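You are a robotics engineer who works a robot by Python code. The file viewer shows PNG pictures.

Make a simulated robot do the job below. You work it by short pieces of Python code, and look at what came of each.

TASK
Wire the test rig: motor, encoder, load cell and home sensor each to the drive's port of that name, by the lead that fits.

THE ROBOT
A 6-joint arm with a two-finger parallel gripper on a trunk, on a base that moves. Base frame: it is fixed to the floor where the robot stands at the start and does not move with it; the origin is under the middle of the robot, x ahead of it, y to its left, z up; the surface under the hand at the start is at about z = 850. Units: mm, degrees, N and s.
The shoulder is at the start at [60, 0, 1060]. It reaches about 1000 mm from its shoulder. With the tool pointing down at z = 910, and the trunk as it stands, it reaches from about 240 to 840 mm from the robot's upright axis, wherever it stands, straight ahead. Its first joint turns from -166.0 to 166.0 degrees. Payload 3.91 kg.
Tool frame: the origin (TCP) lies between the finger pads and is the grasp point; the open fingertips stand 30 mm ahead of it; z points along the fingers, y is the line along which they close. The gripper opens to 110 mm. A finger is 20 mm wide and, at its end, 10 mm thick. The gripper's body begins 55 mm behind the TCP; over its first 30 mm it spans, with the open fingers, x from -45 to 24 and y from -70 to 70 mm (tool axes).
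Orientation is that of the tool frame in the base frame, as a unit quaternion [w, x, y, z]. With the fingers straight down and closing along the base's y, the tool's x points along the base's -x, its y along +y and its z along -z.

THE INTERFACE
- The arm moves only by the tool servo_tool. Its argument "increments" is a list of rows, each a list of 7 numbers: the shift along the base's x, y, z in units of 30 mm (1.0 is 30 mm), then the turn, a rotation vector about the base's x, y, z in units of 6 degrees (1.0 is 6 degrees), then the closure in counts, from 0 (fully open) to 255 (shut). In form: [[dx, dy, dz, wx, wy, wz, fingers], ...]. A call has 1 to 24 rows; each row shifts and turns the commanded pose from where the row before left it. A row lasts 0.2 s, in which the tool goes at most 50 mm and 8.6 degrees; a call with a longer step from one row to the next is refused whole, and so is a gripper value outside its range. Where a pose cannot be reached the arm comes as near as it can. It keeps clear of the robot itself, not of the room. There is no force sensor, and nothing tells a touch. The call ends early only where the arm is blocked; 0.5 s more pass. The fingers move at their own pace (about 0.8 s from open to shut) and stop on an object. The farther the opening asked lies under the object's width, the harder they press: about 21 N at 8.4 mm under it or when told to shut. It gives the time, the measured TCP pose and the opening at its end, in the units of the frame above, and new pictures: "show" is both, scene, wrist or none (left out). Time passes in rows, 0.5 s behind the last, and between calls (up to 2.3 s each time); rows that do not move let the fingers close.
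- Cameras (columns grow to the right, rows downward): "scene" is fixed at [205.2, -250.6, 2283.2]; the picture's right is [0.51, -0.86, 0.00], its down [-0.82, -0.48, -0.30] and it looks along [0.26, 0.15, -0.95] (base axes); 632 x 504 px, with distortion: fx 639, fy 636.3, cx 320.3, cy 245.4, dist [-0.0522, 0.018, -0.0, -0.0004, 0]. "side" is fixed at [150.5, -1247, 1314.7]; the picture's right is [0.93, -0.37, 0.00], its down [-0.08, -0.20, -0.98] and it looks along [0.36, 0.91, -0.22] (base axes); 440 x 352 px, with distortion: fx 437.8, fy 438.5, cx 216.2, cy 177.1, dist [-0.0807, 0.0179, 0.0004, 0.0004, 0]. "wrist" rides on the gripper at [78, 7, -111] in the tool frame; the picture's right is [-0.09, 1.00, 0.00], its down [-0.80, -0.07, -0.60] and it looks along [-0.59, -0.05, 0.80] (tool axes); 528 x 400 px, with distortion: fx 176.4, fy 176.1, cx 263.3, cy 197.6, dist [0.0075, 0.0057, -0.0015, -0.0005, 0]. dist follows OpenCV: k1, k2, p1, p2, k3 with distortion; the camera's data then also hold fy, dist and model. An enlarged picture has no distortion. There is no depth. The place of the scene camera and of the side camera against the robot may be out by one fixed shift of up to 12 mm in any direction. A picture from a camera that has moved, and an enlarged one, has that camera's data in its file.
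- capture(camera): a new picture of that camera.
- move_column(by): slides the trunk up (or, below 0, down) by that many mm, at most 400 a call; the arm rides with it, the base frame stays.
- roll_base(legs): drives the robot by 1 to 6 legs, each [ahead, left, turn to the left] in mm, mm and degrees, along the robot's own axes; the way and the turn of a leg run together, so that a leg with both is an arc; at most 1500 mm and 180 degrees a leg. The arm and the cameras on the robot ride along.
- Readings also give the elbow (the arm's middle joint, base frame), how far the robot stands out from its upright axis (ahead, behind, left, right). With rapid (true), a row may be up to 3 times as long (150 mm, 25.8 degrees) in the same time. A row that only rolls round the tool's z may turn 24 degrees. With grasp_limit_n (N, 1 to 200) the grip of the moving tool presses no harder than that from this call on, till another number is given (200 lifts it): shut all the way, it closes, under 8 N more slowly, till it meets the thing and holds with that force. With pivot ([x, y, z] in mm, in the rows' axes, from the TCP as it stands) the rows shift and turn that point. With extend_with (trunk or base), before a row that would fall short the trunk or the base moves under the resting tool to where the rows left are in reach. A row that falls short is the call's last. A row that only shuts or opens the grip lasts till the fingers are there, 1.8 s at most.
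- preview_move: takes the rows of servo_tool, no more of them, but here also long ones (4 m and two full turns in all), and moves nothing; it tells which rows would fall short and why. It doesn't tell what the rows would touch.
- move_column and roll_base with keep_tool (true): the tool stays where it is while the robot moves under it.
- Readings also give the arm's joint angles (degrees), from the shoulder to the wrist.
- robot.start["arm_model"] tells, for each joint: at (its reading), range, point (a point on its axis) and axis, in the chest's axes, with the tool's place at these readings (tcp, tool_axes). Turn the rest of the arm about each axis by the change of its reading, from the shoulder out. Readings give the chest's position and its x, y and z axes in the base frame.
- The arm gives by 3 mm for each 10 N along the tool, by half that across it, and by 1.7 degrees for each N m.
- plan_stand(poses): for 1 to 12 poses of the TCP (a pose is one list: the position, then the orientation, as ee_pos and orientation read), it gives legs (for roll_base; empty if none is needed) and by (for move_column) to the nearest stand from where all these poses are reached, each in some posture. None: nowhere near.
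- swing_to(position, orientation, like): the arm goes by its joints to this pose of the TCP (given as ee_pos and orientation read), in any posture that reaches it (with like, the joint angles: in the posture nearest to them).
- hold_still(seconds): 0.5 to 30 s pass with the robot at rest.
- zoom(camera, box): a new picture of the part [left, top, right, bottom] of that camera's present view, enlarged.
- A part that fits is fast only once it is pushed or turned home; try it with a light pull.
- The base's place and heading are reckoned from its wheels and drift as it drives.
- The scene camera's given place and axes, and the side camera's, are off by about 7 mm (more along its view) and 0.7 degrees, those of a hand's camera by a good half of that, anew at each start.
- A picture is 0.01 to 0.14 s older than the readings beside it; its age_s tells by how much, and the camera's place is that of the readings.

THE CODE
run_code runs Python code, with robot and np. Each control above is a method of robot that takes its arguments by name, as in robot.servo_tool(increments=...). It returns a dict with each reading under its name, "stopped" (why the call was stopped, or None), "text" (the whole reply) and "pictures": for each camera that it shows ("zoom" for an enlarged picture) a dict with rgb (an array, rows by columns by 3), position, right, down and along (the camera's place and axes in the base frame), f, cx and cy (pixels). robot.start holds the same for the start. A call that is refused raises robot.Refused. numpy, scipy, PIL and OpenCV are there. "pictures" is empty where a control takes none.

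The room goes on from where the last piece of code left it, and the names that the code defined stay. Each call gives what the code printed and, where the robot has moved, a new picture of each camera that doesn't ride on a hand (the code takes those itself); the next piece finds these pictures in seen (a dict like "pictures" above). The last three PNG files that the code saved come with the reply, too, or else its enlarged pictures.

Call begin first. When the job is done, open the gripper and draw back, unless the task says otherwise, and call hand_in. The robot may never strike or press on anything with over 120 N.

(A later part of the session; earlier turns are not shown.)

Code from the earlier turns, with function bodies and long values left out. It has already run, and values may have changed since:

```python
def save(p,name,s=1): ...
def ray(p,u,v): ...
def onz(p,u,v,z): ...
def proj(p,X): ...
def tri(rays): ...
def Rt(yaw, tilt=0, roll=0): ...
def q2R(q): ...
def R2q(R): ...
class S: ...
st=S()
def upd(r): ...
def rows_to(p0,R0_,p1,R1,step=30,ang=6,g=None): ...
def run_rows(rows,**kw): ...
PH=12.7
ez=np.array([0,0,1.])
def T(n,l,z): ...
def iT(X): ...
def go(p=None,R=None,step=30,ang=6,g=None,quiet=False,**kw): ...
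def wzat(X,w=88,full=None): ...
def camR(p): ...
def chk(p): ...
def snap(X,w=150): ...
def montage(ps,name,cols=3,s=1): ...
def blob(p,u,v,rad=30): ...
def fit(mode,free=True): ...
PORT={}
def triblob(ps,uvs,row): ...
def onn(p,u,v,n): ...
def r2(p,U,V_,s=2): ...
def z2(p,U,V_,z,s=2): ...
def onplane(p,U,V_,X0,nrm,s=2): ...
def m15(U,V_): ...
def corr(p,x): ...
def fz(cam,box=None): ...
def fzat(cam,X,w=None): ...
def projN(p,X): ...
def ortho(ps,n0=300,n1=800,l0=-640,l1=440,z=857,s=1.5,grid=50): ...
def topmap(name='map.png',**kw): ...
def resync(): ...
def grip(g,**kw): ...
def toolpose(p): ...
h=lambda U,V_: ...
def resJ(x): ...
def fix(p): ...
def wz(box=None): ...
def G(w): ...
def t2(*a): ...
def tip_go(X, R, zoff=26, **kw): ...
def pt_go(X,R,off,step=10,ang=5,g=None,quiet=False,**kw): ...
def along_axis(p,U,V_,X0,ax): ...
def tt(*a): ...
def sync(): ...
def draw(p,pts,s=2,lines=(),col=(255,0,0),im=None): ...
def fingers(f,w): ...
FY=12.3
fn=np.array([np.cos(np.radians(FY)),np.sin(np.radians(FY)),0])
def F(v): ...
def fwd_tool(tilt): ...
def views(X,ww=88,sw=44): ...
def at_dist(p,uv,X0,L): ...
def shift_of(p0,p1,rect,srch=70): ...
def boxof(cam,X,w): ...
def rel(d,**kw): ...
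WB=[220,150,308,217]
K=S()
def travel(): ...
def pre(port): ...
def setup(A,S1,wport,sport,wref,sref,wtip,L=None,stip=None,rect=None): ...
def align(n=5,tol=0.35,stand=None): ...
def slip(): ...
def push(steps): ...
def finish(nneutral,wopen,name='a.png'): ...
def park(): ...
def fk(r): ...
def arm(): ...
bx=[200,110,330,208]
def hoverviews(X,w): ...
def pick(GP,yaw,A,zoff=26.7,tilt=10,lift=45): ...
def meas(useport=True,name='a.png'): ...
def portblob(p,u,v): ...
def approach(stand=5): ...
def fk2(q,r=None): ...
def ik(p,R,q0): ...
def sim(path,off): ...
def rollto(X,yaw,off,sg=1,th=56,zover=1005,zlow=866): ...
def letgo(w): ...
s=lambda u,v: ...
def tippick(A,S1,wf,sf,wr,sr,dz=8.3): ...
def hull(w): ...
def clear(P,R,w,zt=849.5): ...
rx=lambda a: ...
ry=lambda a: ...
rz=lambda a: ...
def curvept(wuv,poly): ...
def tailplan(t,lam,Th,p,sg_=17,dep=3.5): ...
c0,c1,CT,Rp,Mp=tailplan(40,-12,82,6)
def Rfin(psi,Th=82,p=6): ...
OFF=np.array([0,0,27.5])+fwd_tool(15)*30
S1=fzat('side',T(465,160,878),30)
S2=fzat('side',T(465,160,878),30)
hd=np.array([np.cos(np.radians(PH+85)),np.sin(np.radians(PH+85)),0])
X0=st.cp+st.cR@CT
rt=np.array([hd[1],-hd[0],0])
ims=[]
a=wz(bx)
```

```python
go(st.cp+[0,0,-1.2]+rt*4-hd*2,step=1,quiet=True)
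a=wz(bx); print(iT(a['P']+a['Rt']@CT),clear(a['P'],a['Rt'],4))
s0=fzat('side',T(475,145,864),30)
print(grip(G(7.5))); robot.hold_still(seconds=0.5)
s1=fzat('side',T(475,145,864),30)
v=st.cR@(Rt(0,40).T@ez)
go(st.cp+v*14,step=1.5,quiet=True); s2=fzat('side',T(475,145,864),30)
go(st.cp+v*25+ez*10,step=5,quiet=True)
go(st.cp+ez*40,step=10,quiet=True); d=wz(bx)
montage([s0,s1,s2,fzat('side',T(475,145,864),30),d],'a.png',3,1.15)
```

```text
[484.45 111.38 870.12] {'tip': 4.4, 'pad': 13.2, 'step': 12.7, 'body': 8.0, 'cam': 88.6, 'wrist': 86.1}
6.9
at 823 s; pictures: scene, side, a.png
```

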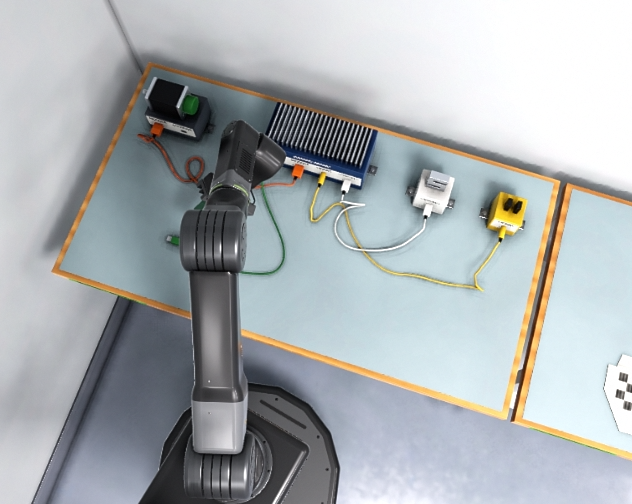

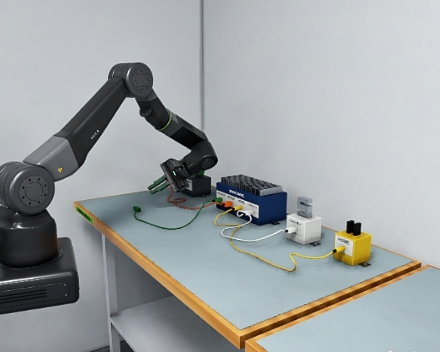

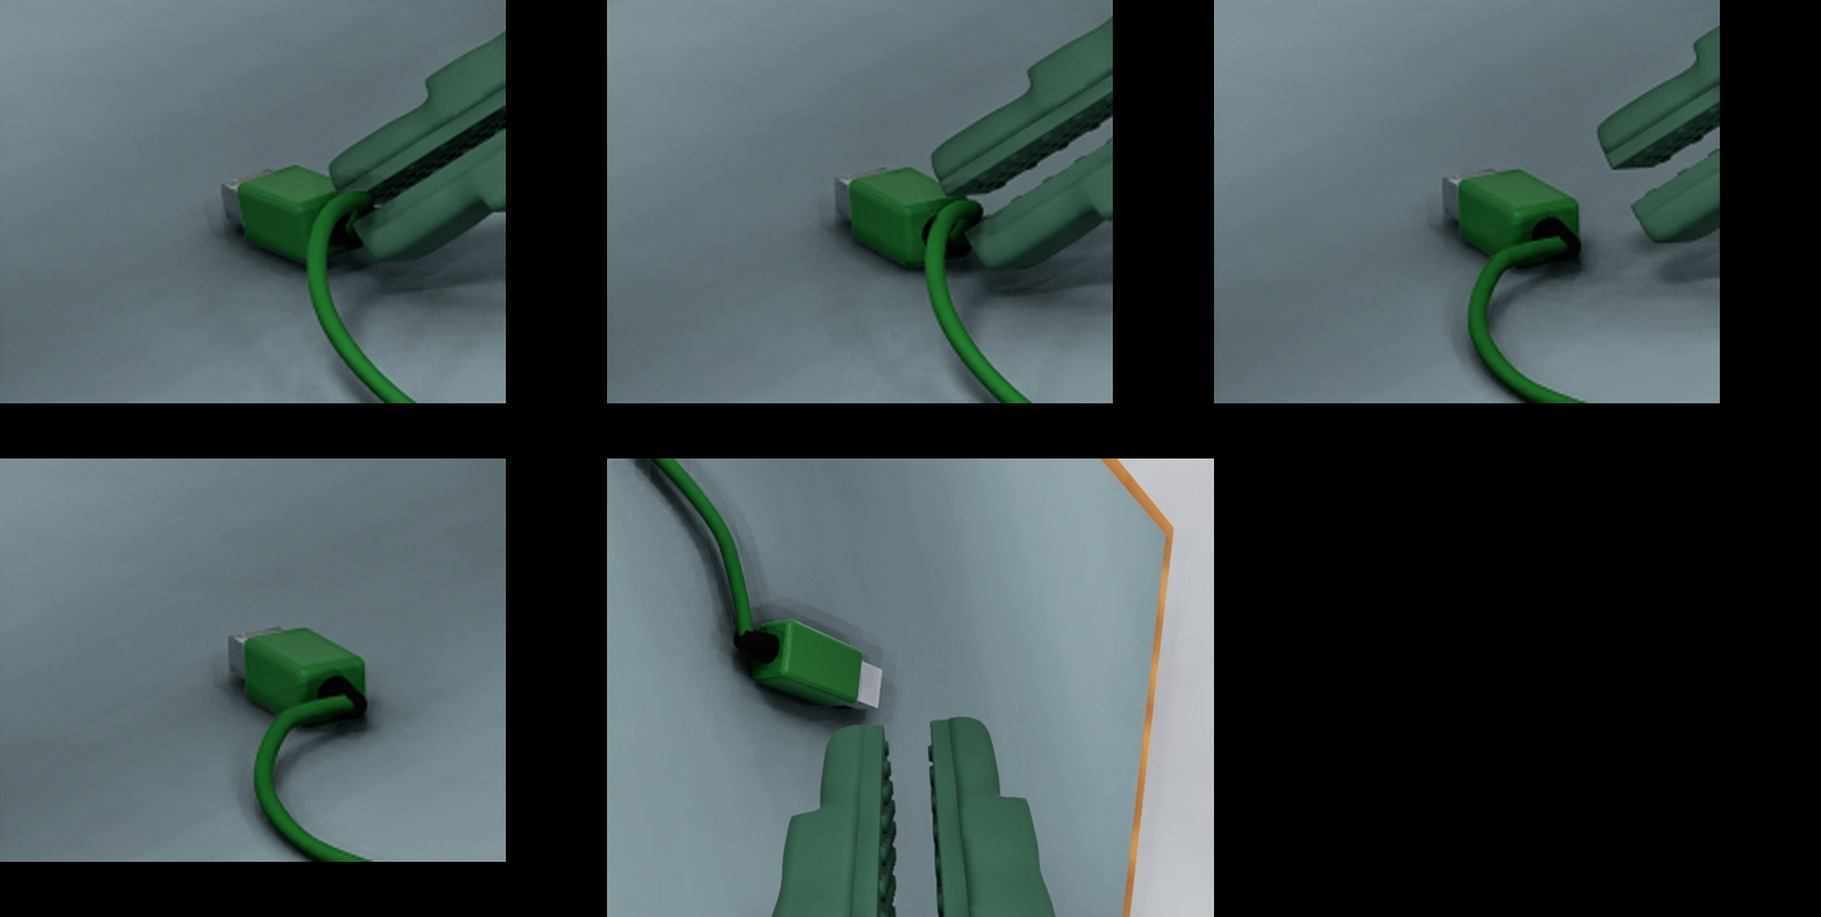

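```python
tipe=onz(d,237,199,860); rear=onz(d,155,167,862.5); print(iT(tipe),iT(rear))
u=tipe-rear; u[2]=0; u/=np.linalg.norm(u); yw=np.degrees(np.arctan2(u[1],u[0])); print(yw-PH)
C=rear+u*12; C[2]=890
Z=np.array([0,0,27.5])
sim([(C+[0,0,50],Rt(yw,15)),(C,Rt(yw,15))],Z)
pt_go(C+[0,0,50],Rt(yw,15),Z,step=15,ang=5,g=G(30),quiet=True)
pt_go(C,Rt(yw,15),Z,step=10); sync()
C[2]=857
A,S1=hoverviews(C+u*5,30)
```

```text
[488.51 177.27 860.  ] [490.25 136.53 862.5 ]
92.45037174806713
q [-48.  38.   0.  86.  17.  48. -68.] maxstep 4.0 min|j6| 48.0 e 0.0 wrist [ 492.   88. 1165.] fore [ 465.  145. 1180.]
q [-48.  43.   0.  87.  19.  42. -71.] maxstep 3.0 min|j6| 42.0 e 0.0 wrist [ 492.   88. 1115.] fore [ 468.  147. 1130.]
cmdT [490.04 141.41 916.56] errT [-0.76 -1.25 -1.16] rot [-0.08  0.1   0.2 ] w 30.1 j [-47.7, 43.5, 0.0, 87.6, 19.1, 42.3, -71.1]
[array([487.77, 216.18]), array([348.37, 240.69]), array([530.65, 259.29]), array([390.56, 284.52])]
at 828 s; pictures: scene, side, a.png, b.png
```

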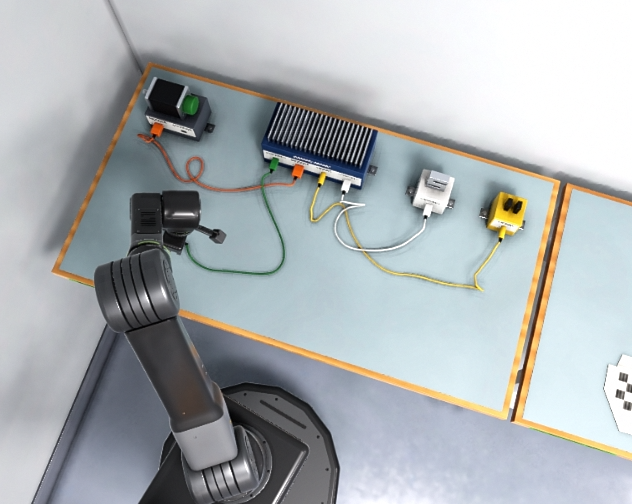

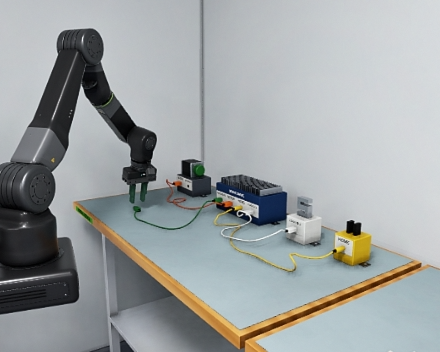

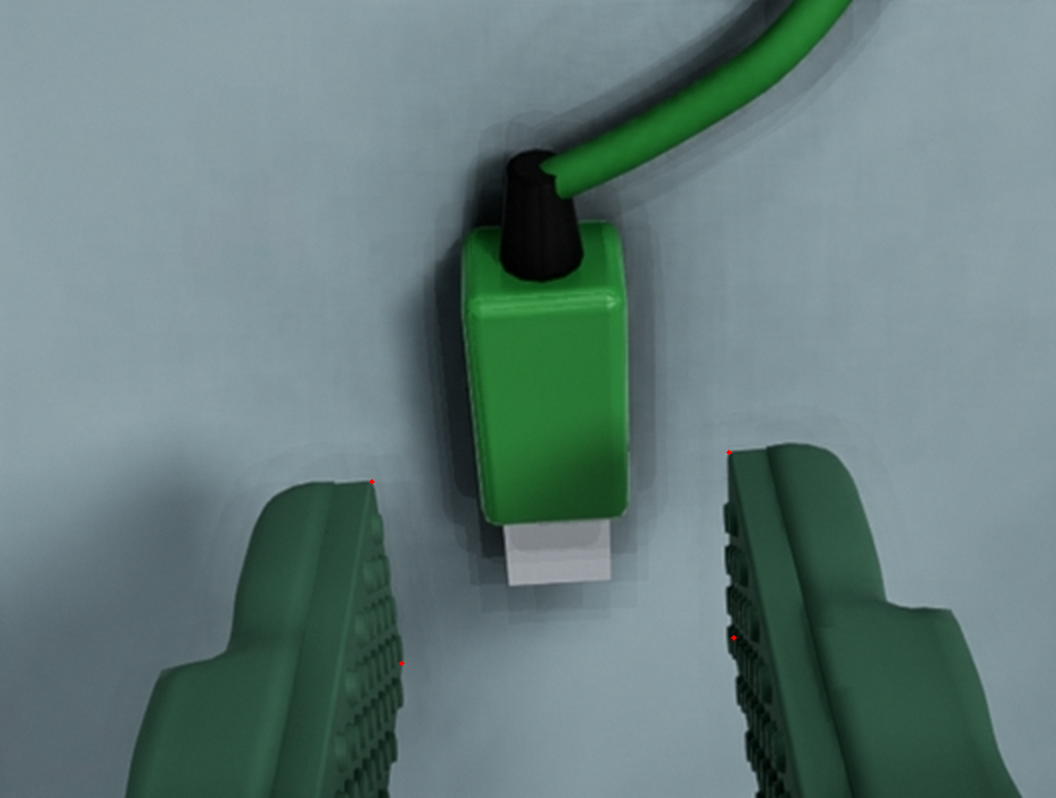

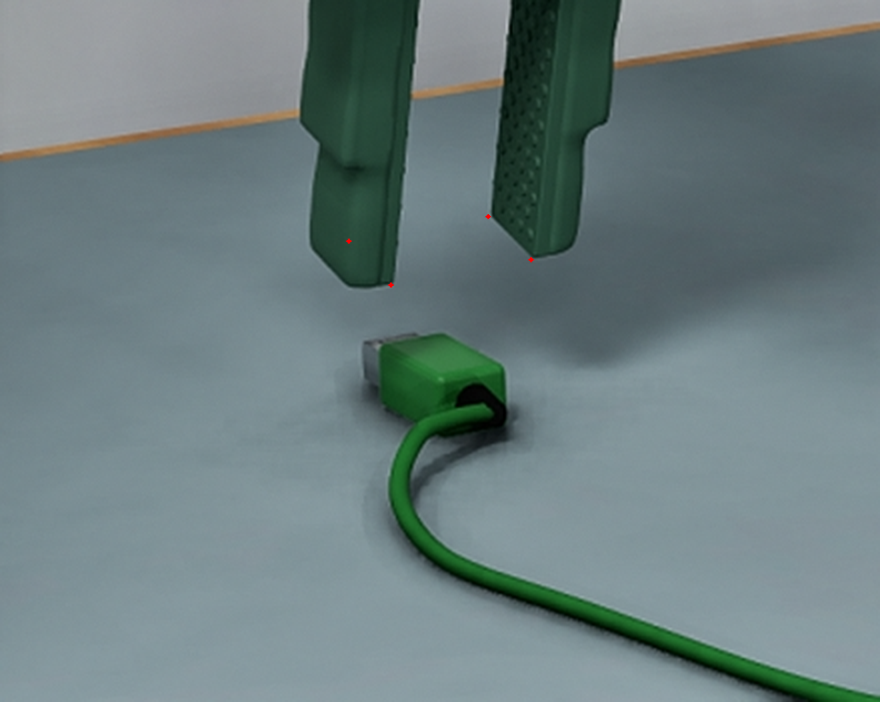

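```python
sh=np.array([-3,2])
rr=t2((A,(544,302)),(S1,s(471,372))); fr=t2((A,(556,521)),(S1,s(411,339)))
bb=t2((A,(541,252)),(S1,s(474,399)))
a=z2(A,544,302,862.5); b=z2(A,556,521,862.5); u=(b-a)/np.linalg.norm(b-a); yw=np.degrees(np.arctan2(u[1],u[0])); print(yw-PH)
assert 853.5<bb[2]<858.5
GP=bb+13*u; GP[2]=(bb[2]+(rr[2]+fr[2])/2-6.3)/2; print(iT(GP))
ims=pick(GP,yw,A,zoff=27.5,tilt=15,lift=60)
port=PORT['mE']
sim([(T(600,215,925),Rt(FY+35,15)),(port-fn*35+ez*15,Rt(FY,15)),(port,Rt(FY,15))],OFF)
pt_go(T(600,215,925),Rt(FY+35,15),OFF,step=10,ang=4,quiet=True)
pt_go(port-fn*55+ez*15,Rt(FY,15),OFF,step=10,ang=4,quiet=True)
pt_go(port-fn*35,Rt(FY,15),OFF,step=5); sync()
montage(ims[:2]+[wz(WB),wz(),fzat('side',port-fn*50,90)],'a.png',3,1.15)
```

```text
[487.88 137.62 862.32] [0.08, 0.08]
[487.53 166.39 862.3 ] [0.06, 0.06]
[487.78 135.94 856.9 ] [0.12, 0.12]
90.46809525763778
[487.67 148.94 856.46]
cmdT [487.73 141.82 883.02] errT [ 1.35 -2.54  0.18] rot [-0.12  0.18  0.3 ] w 30.1 j [-47.8, 46.9, 0.0, 88.2, 20.4, 38.1, -71.1]
w 14.9
q [-53.  47.   0.  77.  -2.  41.   7.] maxstep 7.0 min|j6| 40.0 e 0.0 wrist [ 526.  164. 1150.] fore [ 483.  213. 1148.]
q [-51.  62.   0.  51. -11.  56.  45.] maxstep 7.0 min|j6| 41.0 e 0.0 wrist [ 625.  230. 1130.] fore [ 581.  277. 1118.]
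q [-50.  67.   0.  43. -11.  58.  42.] maxstep 4.0 min|j6| 56.0 e 0.0 wrist [ 660.  230. 1115.] fore [ 618.  279. 1103.]
cmdT [677.7  230.07 916.52] errT [ 0.79 -3.59 -0.12] rot [ 0.07 -0.49 -0.13] w 14.9 j [-51.3, 62.7, 0.0, 52.2, -12.0, 53.5, 45.1]
at 841 s; pictures: scene, side, a.png
```

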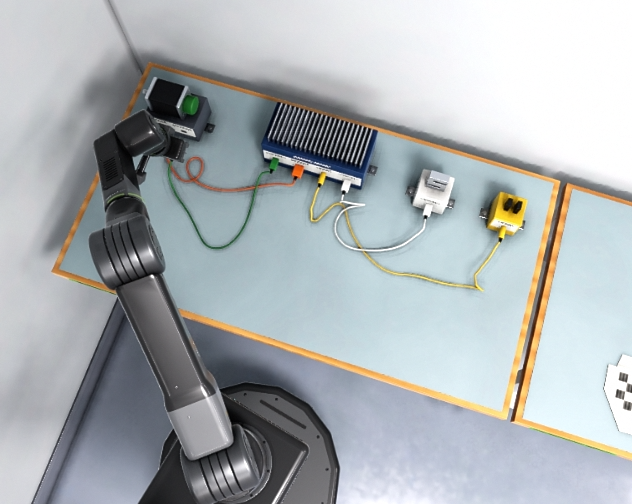

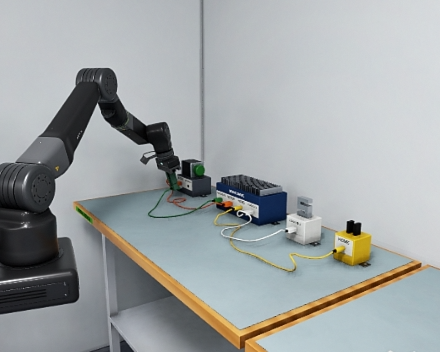

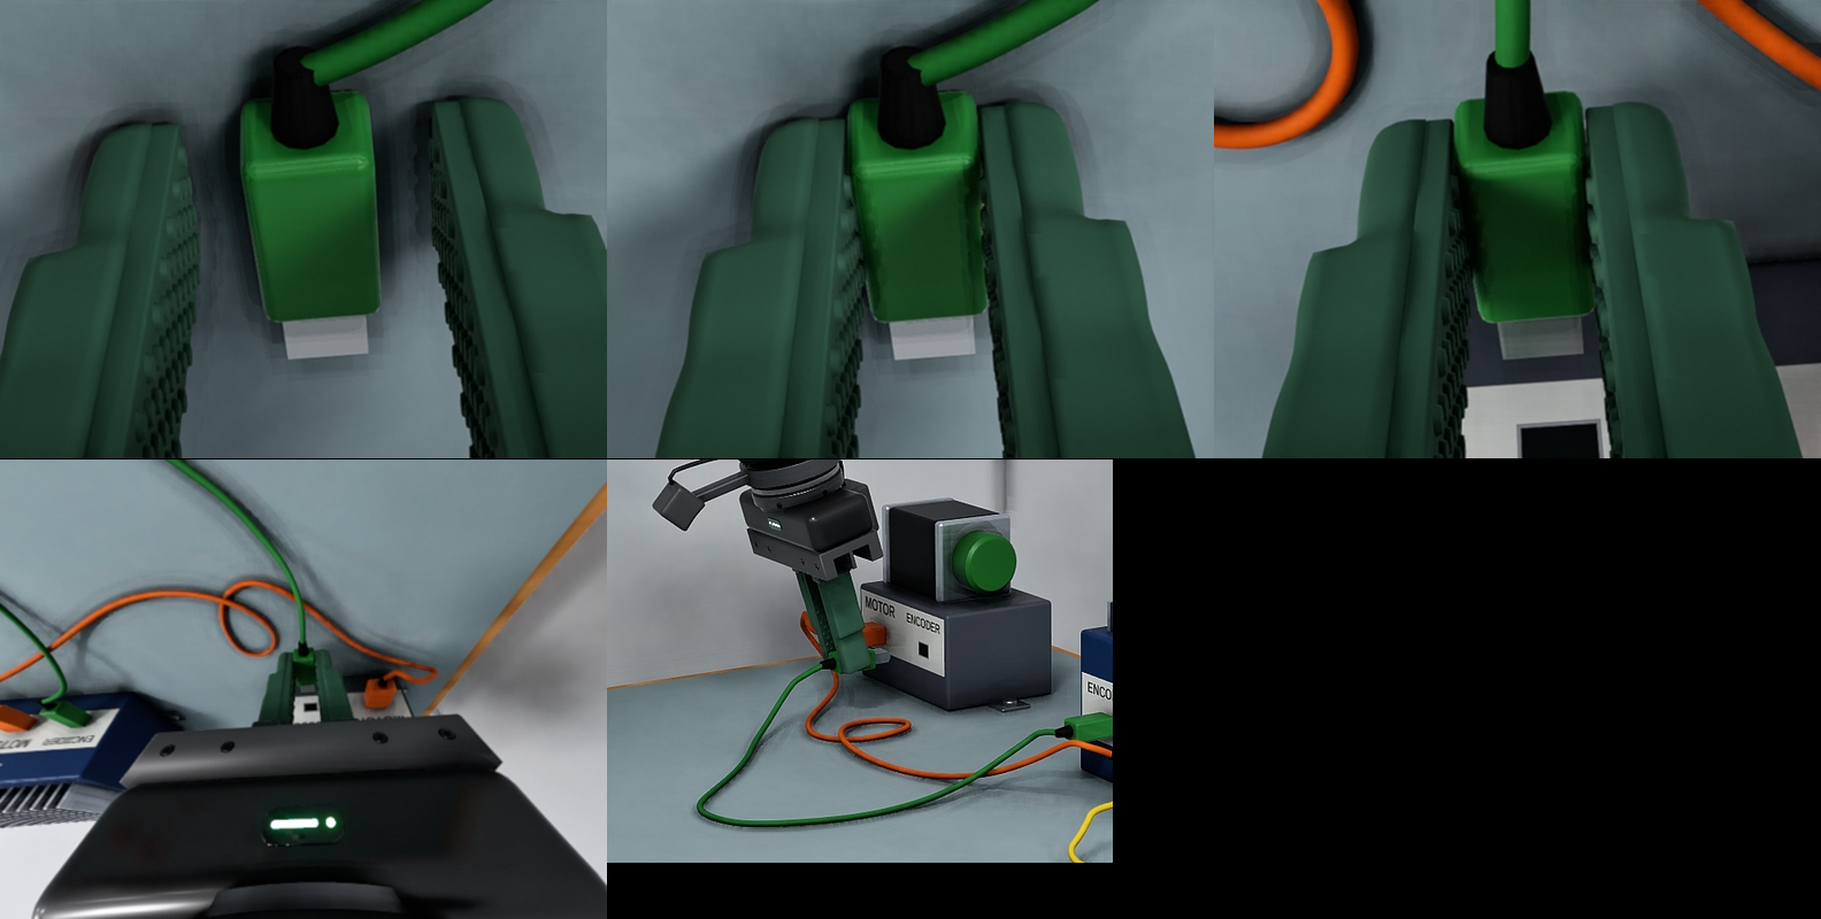

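```python
OFF=np.array([0,0,27.5])+fwd_tool(15)*32
pt_go(port-fn*15,Rt(FY,15),OFF,step=4)
A,S1=pre(port)
```

```text
cmdT [695.7  229.94 916.52] errT [-1.1  -0.64  1.38] rot [0.2  0.34 0.01] w 14.9 j [-50.4, 64.6, 0.0, 47.6, -10.6, 56.4, 43.1]
at 842 s; pictures: scene, side, a.png, b.png
```

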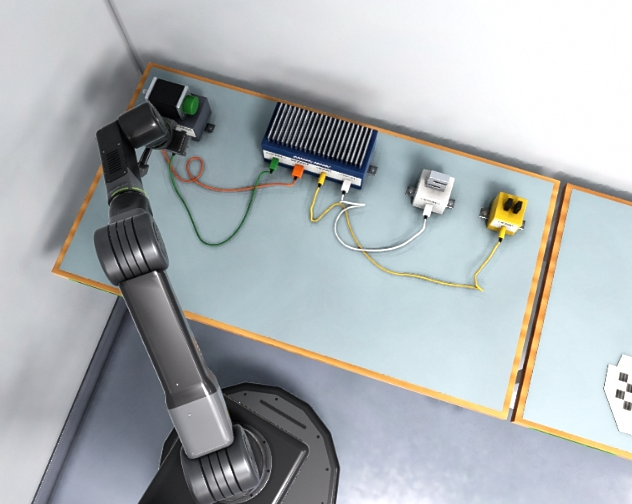

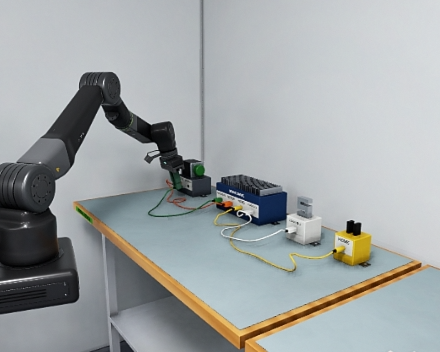

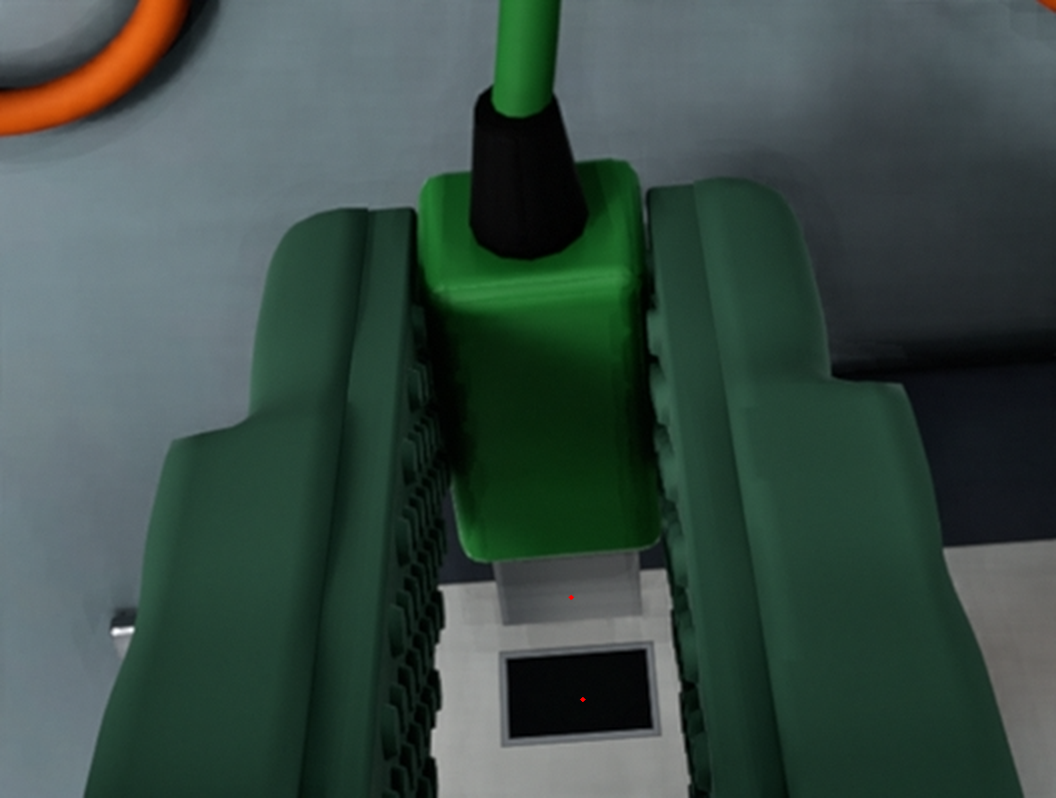

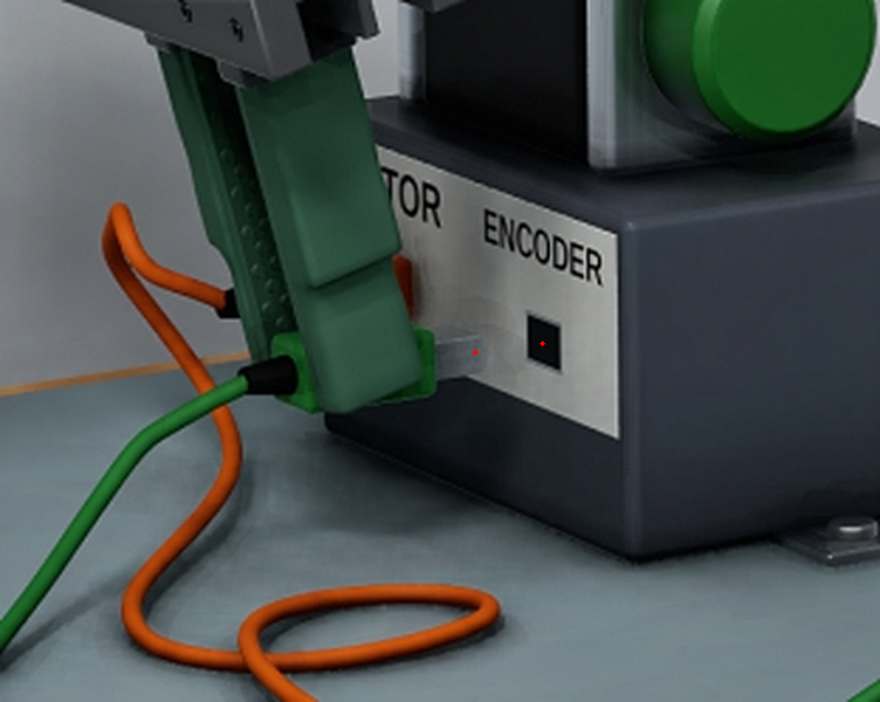

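```python
K.holes=[0]
d=setup(A,S1,(579,693),(544,343),(528,217),(284,373),(570,604),43,(476,349),(240,335,320,408))
print(d)
assert abs(d[1])<3 and abs(d[2])<3
rel([d[0]-9,d[1],d[2]],step=2,quiet=True)
d=approach(6.5)
```

```text
[749.92 229.25 889.67] [0.4, 0.4]
[690.01 229.8  891.75] [0.27, 0.27]
by length: port-tip [16.91 -0.2  -2.23] yaw 0.09685192371519573 pitch 0.1998157880283164
[734.36 229.52 890.85] [0.01, 0.01]
by stereo: port-tip [15.56 -0.16 -1.18] yaw 0.040961631945296666 pitch -1.163860037467031 len 44.35874307640494
[16.23 -0.18 -1.7 ]
port-tip [ 8.77 -1.02 -0.55] [0.27, 0.27] [0.26, 0.26] q 0.97
port-tip [ 6.52 -0.36  0.14] [0.15, 0.15] [0.04, 0.04] q 0.95
at 844 s; pictures: scene, side, a.png
```

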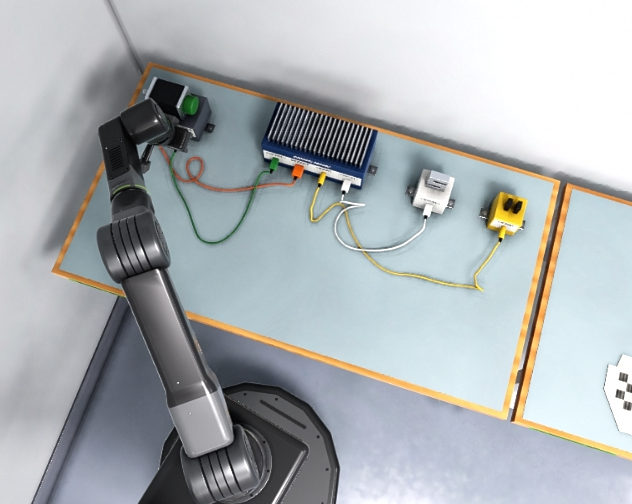

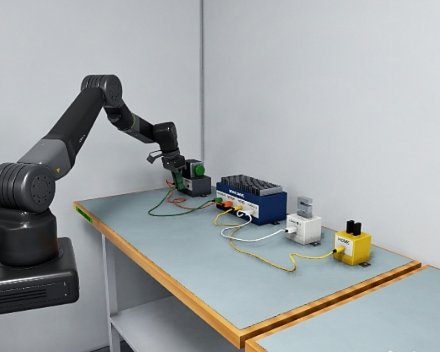

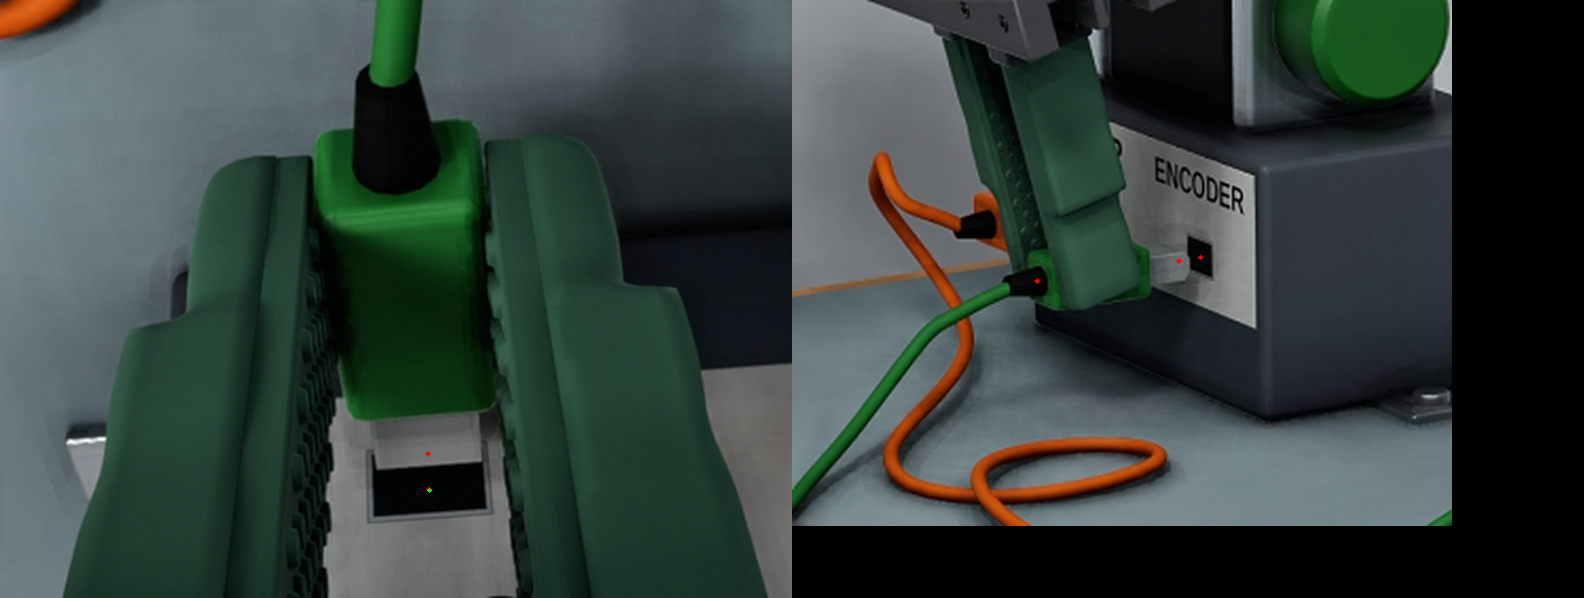

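```python
rel([2,-0.3,0],step=1,quiet=True)
meas(False)
push([2.5,2.5,2.5,2.5])
meas(False)
```

```text
port-tip(no blob) [5.12 0.67 0.42] [0.08, 0.08] q 0.92
step 2.5 cmd n 708.1 gap [ 2.98 -0.4 ] q 0.89 err [-1.39 -0.08  2.11] rot [0.2  0.34 0.01] slip [ 0.35 -0.12]
step 2.5 cmd n 710.6 gap [-0.46 -0.16] q 0.79 err [-0.78  0.57  1.21] rot [0.2  0.34 0.01] slip [ 0.53 -0.14]
step 2.5 cmd n 713.1 gap [-1.97 -0.49] q 0.64 err [-0.49 -0.24  1.61] rot [0.2  0.34 0.01] slip [ 0.56 -1.23]
step 2.5 cmd n 715.6 gap [-0.83 11.54] q 0.65 err [-1.93 -0.07  0.81] rot [0.18 0.46 0.01] slip [ 0.56 -1.25]
port-tip(no blob) [-5.25 -0.23  8.99] [5.06, 5.06] q 0.65
at 848 s; pictures: scene, side, a.png
```

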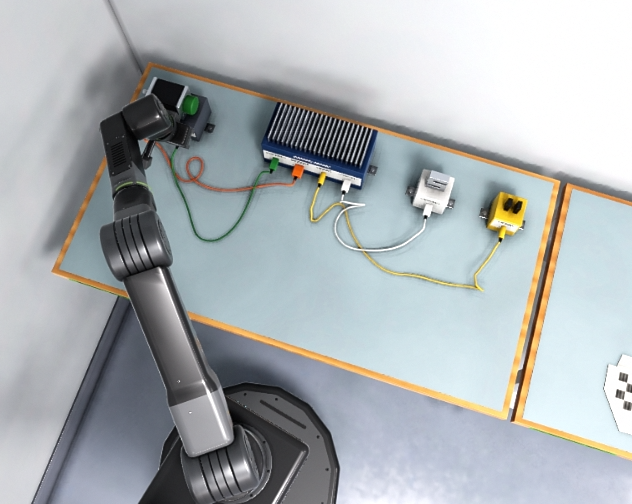

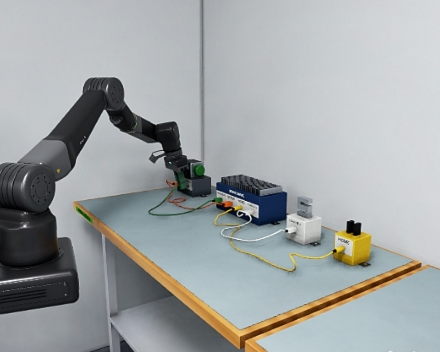

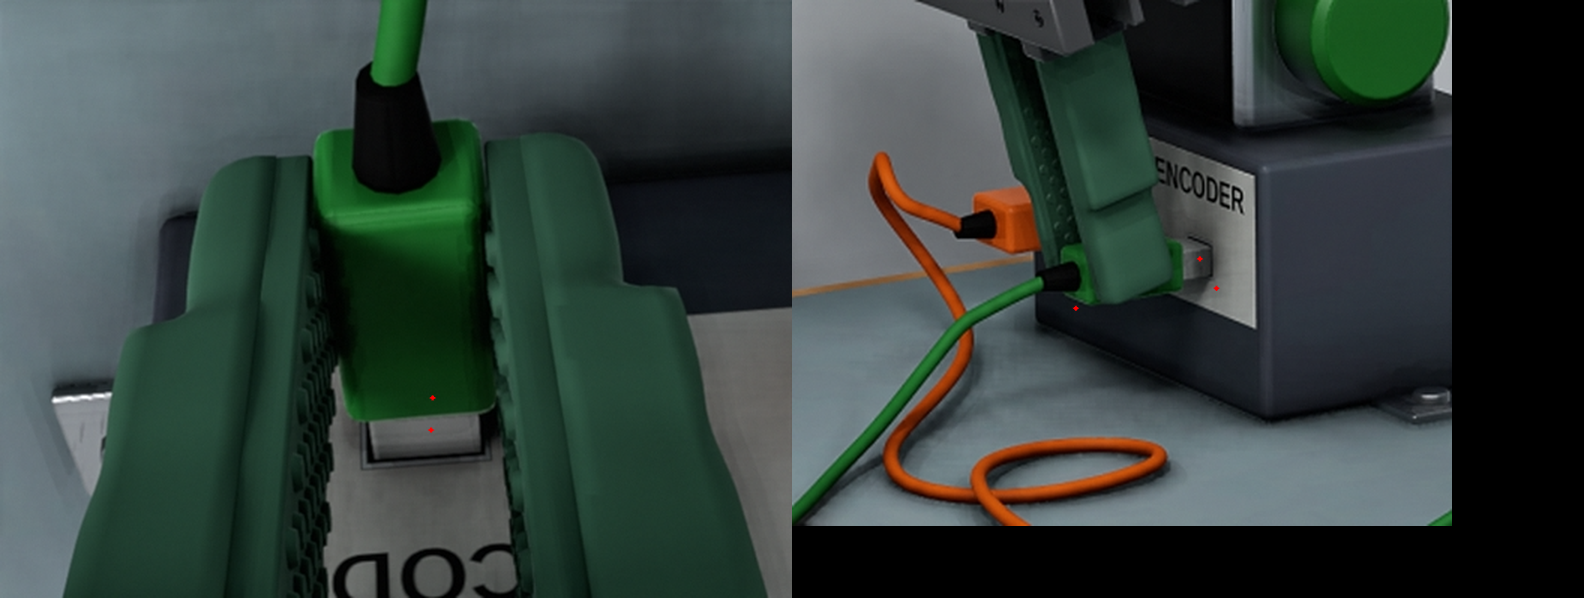

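```python
K.S0=fz('side',K.sbox); K.sref=np.array([372.,367.]); K.rect=(350,335,430,396)
push([0,2.5,2.5,2.5,2,2])
meas(False)
```

```text
step 0 cmd n 715.6 gap [-3.98 -0.63] q 1.0 err [-1.93 -0.07  0.81] rot [0.18 0.46 0.01] slip [ 0.55 -1.24]
step 2.5 cmd n 718.1 gap [-6.59 -0.7 ] q 0.99 err [-1.84  0.09  1.11] rot [ 0.07  0.44 -0.01] slip [ 0.66 -1.29]
step 2.5 cmd n 720.6 gap [-7.43 -0.78] q 0.99 err [-4.2   0.26  0.61] rot [ 0.06  0.69 -0.13] slip [ 0.69 -1.31]
step 2.5 cmd n 723.1 gap [-8.76 -0.96] q 0.99 err [-4.43 -0.13  1.01] rot [-0.29  0.76 -0.17] slip [ 0.92 -1.52]
step 2 cmd n 725.1 gap [-12.05  -0.82] q 0.99 err [-2.81  0.51  1.41] rot [-0.17  0.66 -0.16] slip [ 1.21 -1.54]
step 2 cmd n 727.1 gap [-13.18  -0.78] q 0.99 err [-3.66  0.16  1.61] rot [-0.08  0.78 -0.03] slip [ 1.4  -1.56]
port-tip(no blob) [-12.1    0.47   0.17] [0.94, 0.94] q 0.99
at 851 s; pictures: scene, side, a.png
```

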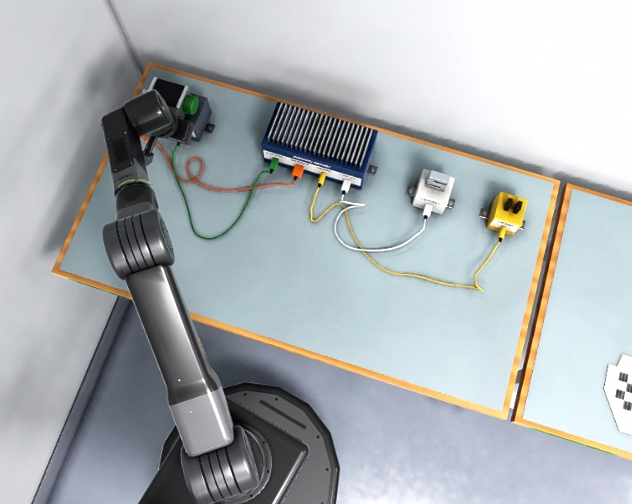

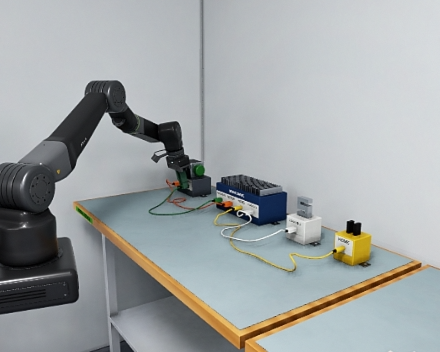

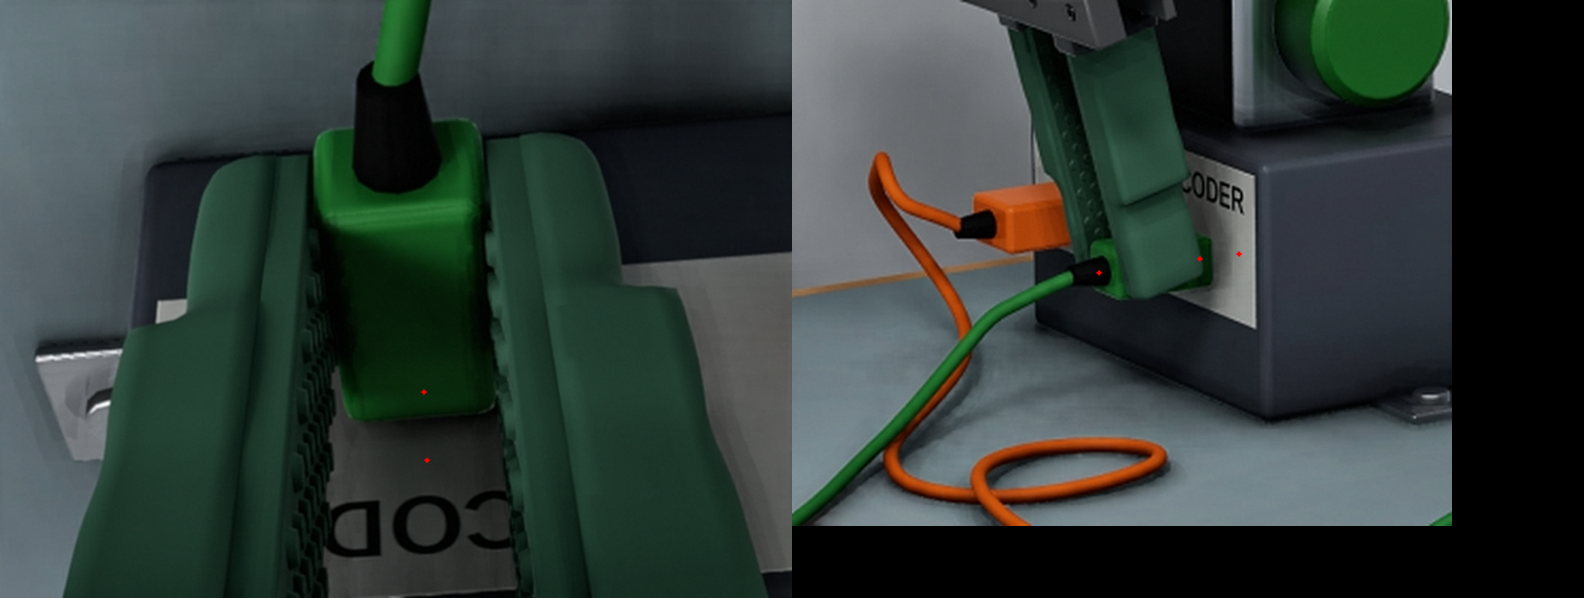

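```python
push([1.5,1.5])
meas(False)
```

```text
step 1.5 cmd n 728.6 gap [-13.19  -0.8 ] q 0.99 err [-5.16  0.16  1.61] rot [-0.08  0.78 -0.03] slip [ 1.39 -1.62]
step 1.5 cmd n 730.1 gap [-13.19  -1.  ] q 0.99 err [-6.44  0.21  1.81] rot [-0.22  1.   -0.04] slip [ 1.41 -1.66]
port-tip(no blob) [-12.34   0.25   0.13] [0.8, 0.8] q 0.99
at 852 s; pictures: scene, side, a.png
```

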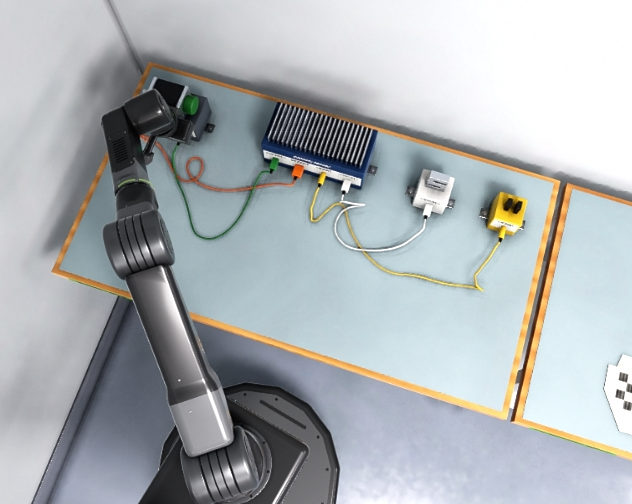

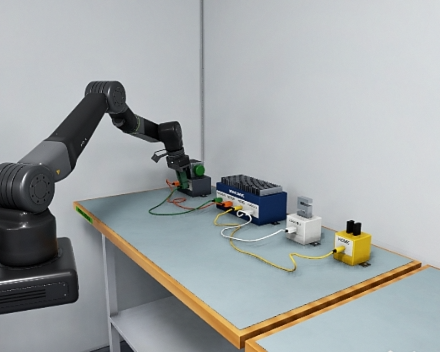

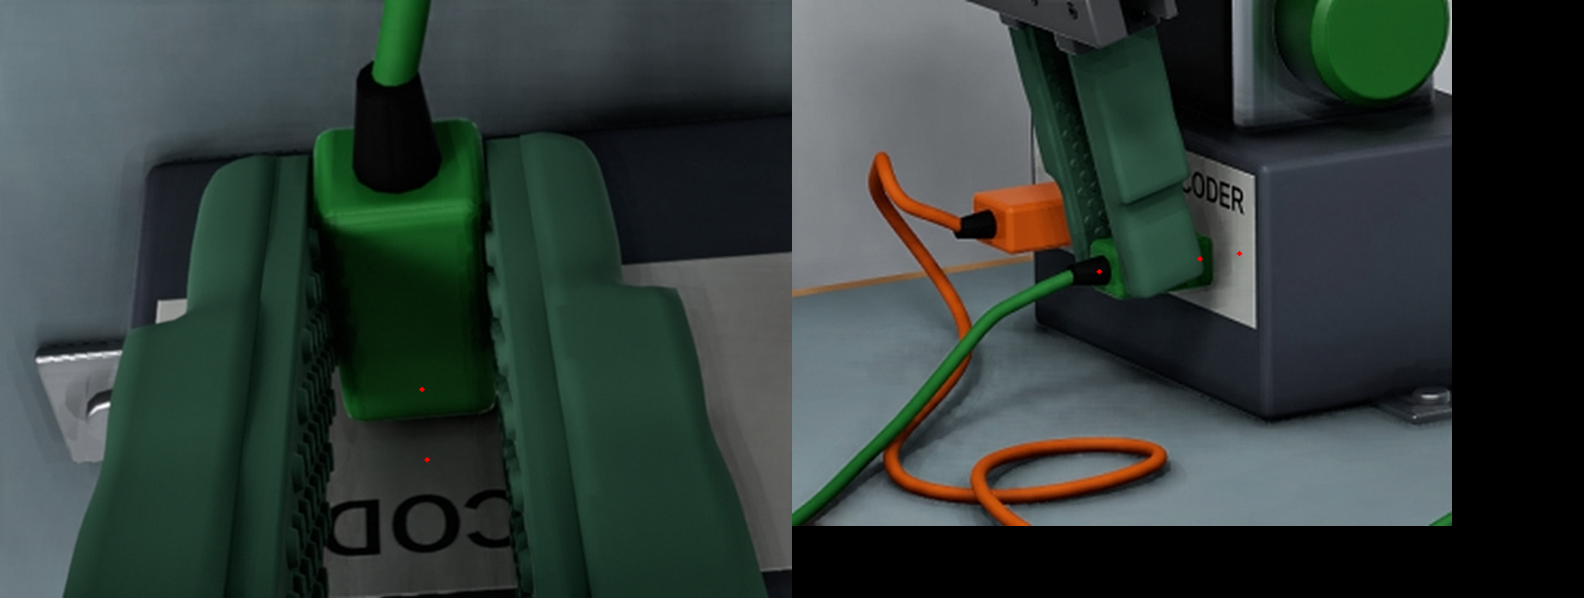

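```python
finish(724.2,28)
```

```text
step -5.883860886108437 cmd n 724.2 gap [-13.22  -0.77] q 0.99 err [-0.78  0.16  1.61] rot [ 0.07  0.57 -0.13] slip [ 1.6  -1.63]
step -2.3 cmd n 721.9 gap [-13.18  -0.59] q 1.0 err [1.43 0.18 1.41] rot [ 0.1   0.33 -0.12] slip [ 1.6  -1.63]
step 6.8 cmd n 728.7 gap [-13.19  -0.97] q 0.99 err [-5.16  0.23  1.71] rot [-0.2   0.89 -0.04] slip [ 1.4 -1.7]
step -4.2 cmd n 724.5 gap [-13.18  -0.71] q 0.99 err [-1.08  0.16  1.51] rot [-0.05  0.54 -0.02] slip [ 1.55 -1.69]
27.9
at 860 s; pictures: scene, side, a.png
```

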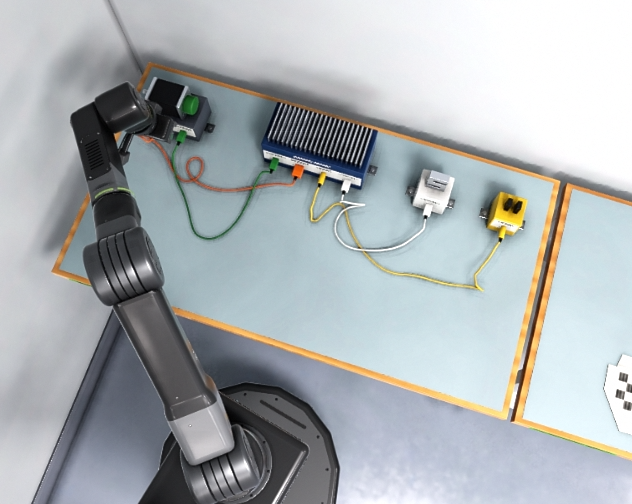

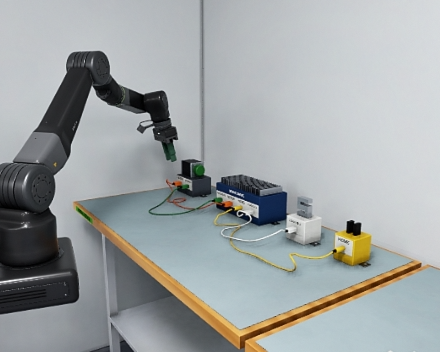

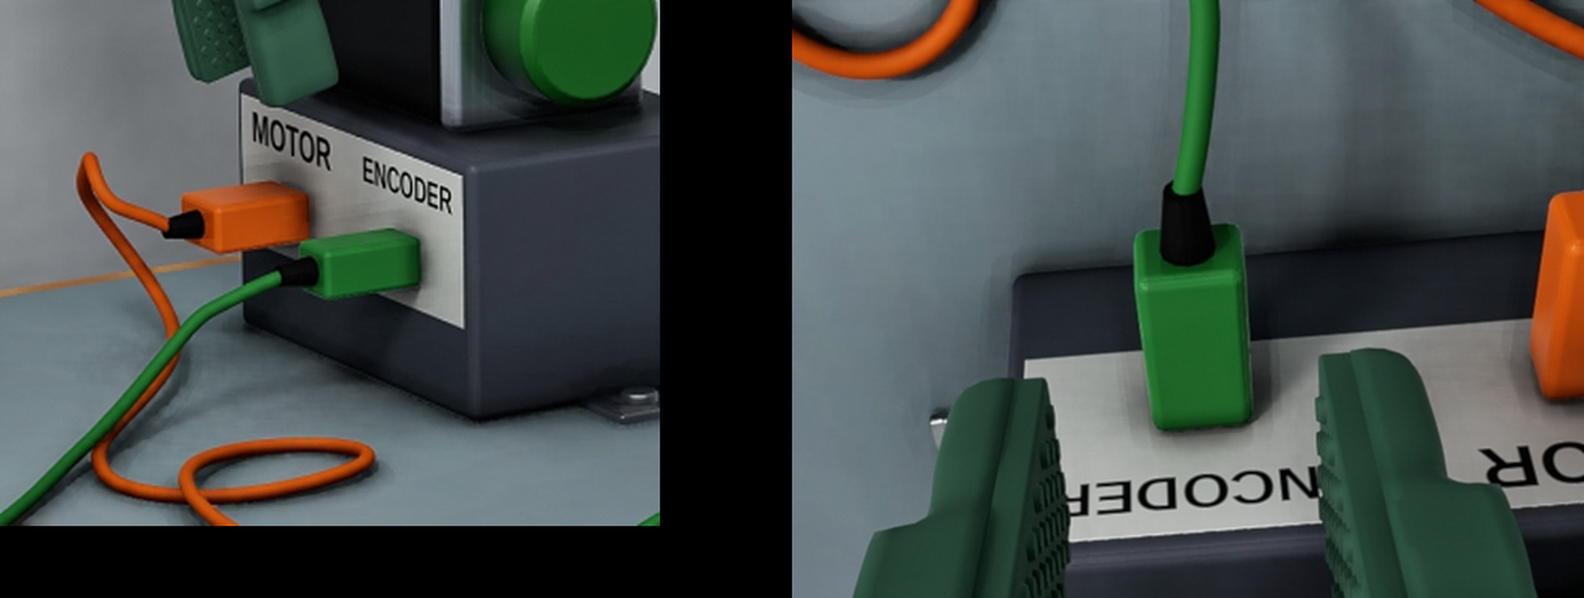

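```python
go(T(640,200,1060),Rt(FY,10),step=20,quiet=True)
Rv=Rt(FY-90,0)
sim([(T(700,200,1040),Rv),(T(738,205,1040),Rv),(T(736,-130,1030),Rv)],np.zeros(3))
go(T(700,200,1045),Rv,step=20,quiet=True)
go(T(737,200,1040),Rv,step=10); sync(); arm()
f=wz(); ims=[wzat((PORT['mM1']+PORT['mM2'])/2-fn*12,88,f),wzat(PORT['mE']-fn*12,88,f)]
go(T(735,-100,1030),Rv,step=20); sync()
f=wz(); ims+=[wzat(PORT['dE']-fn*12,88,f),wzat((PORT['dM1']+PORT['dM2'])/2-fn*12,88,f)]
go(T(735,-220,1030),Rv,step=20); sync()
f=wz(); ims+=[wzat(PORT['dH']-fn*12,88,f),wzat(PORT['dL']-fn*12,88,f)]
montage(ims,'a.png',3,1.15)
```

```text
q [-46.  63.   0.  27.   0.  90. 123.] maxstep 5.0 min|j6| 70.0 e 0.1 wrist [ 700.  200. 1245.] fore [ 665.  254. 1245.]
q [-45.  72.   0.   8.   0.  99. 122.] maxstep 10.0 min|j6| 90.0 e 0.1 wrist [ 738.  205. 1245.] fore [ 704.  260. 1245.]
q [-19.  55.   0.  44.   0.  81.  97.] maxstep 8.0 min|j6| 81.0 e 0.0 wrist [ 736. -130. 1235.] fore [ 729.  -65. 1235.]
cmdT [ 737.  200. 1040.] errT [-2.04  0.94  2.  ] rot [-0.41  0.04  0.29] w 27.9 j [-44.6, 70.9, 0.0, 10.8, -0.3, 98.5, 121.8]
  wrist [ 735.14  202.96 1247.33] forearm end [ 700.89  258.2  1246.94] elbow [ 392.14   66.48 1245.24]
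cmdT [ 735. -100. 1030.] errT [ 0.72 -1.33  0.4 ] rot [ 0.32  0.03 -0.21] w 27.9 j [-21.5, 55.3, 0.0, 44.0, 0.3, 80.4, 99.3]
cmdT [ 735. -220. 1030.] errT [0.96 1.46 2.6 ] rot [-0.2   0.3  -0.12] w 27.9 j [-11.8, 55.9, 0.0, 42.6, -0.2, 81.8, 89.6]
at 871 s; pictures: scene, side, a.png
```

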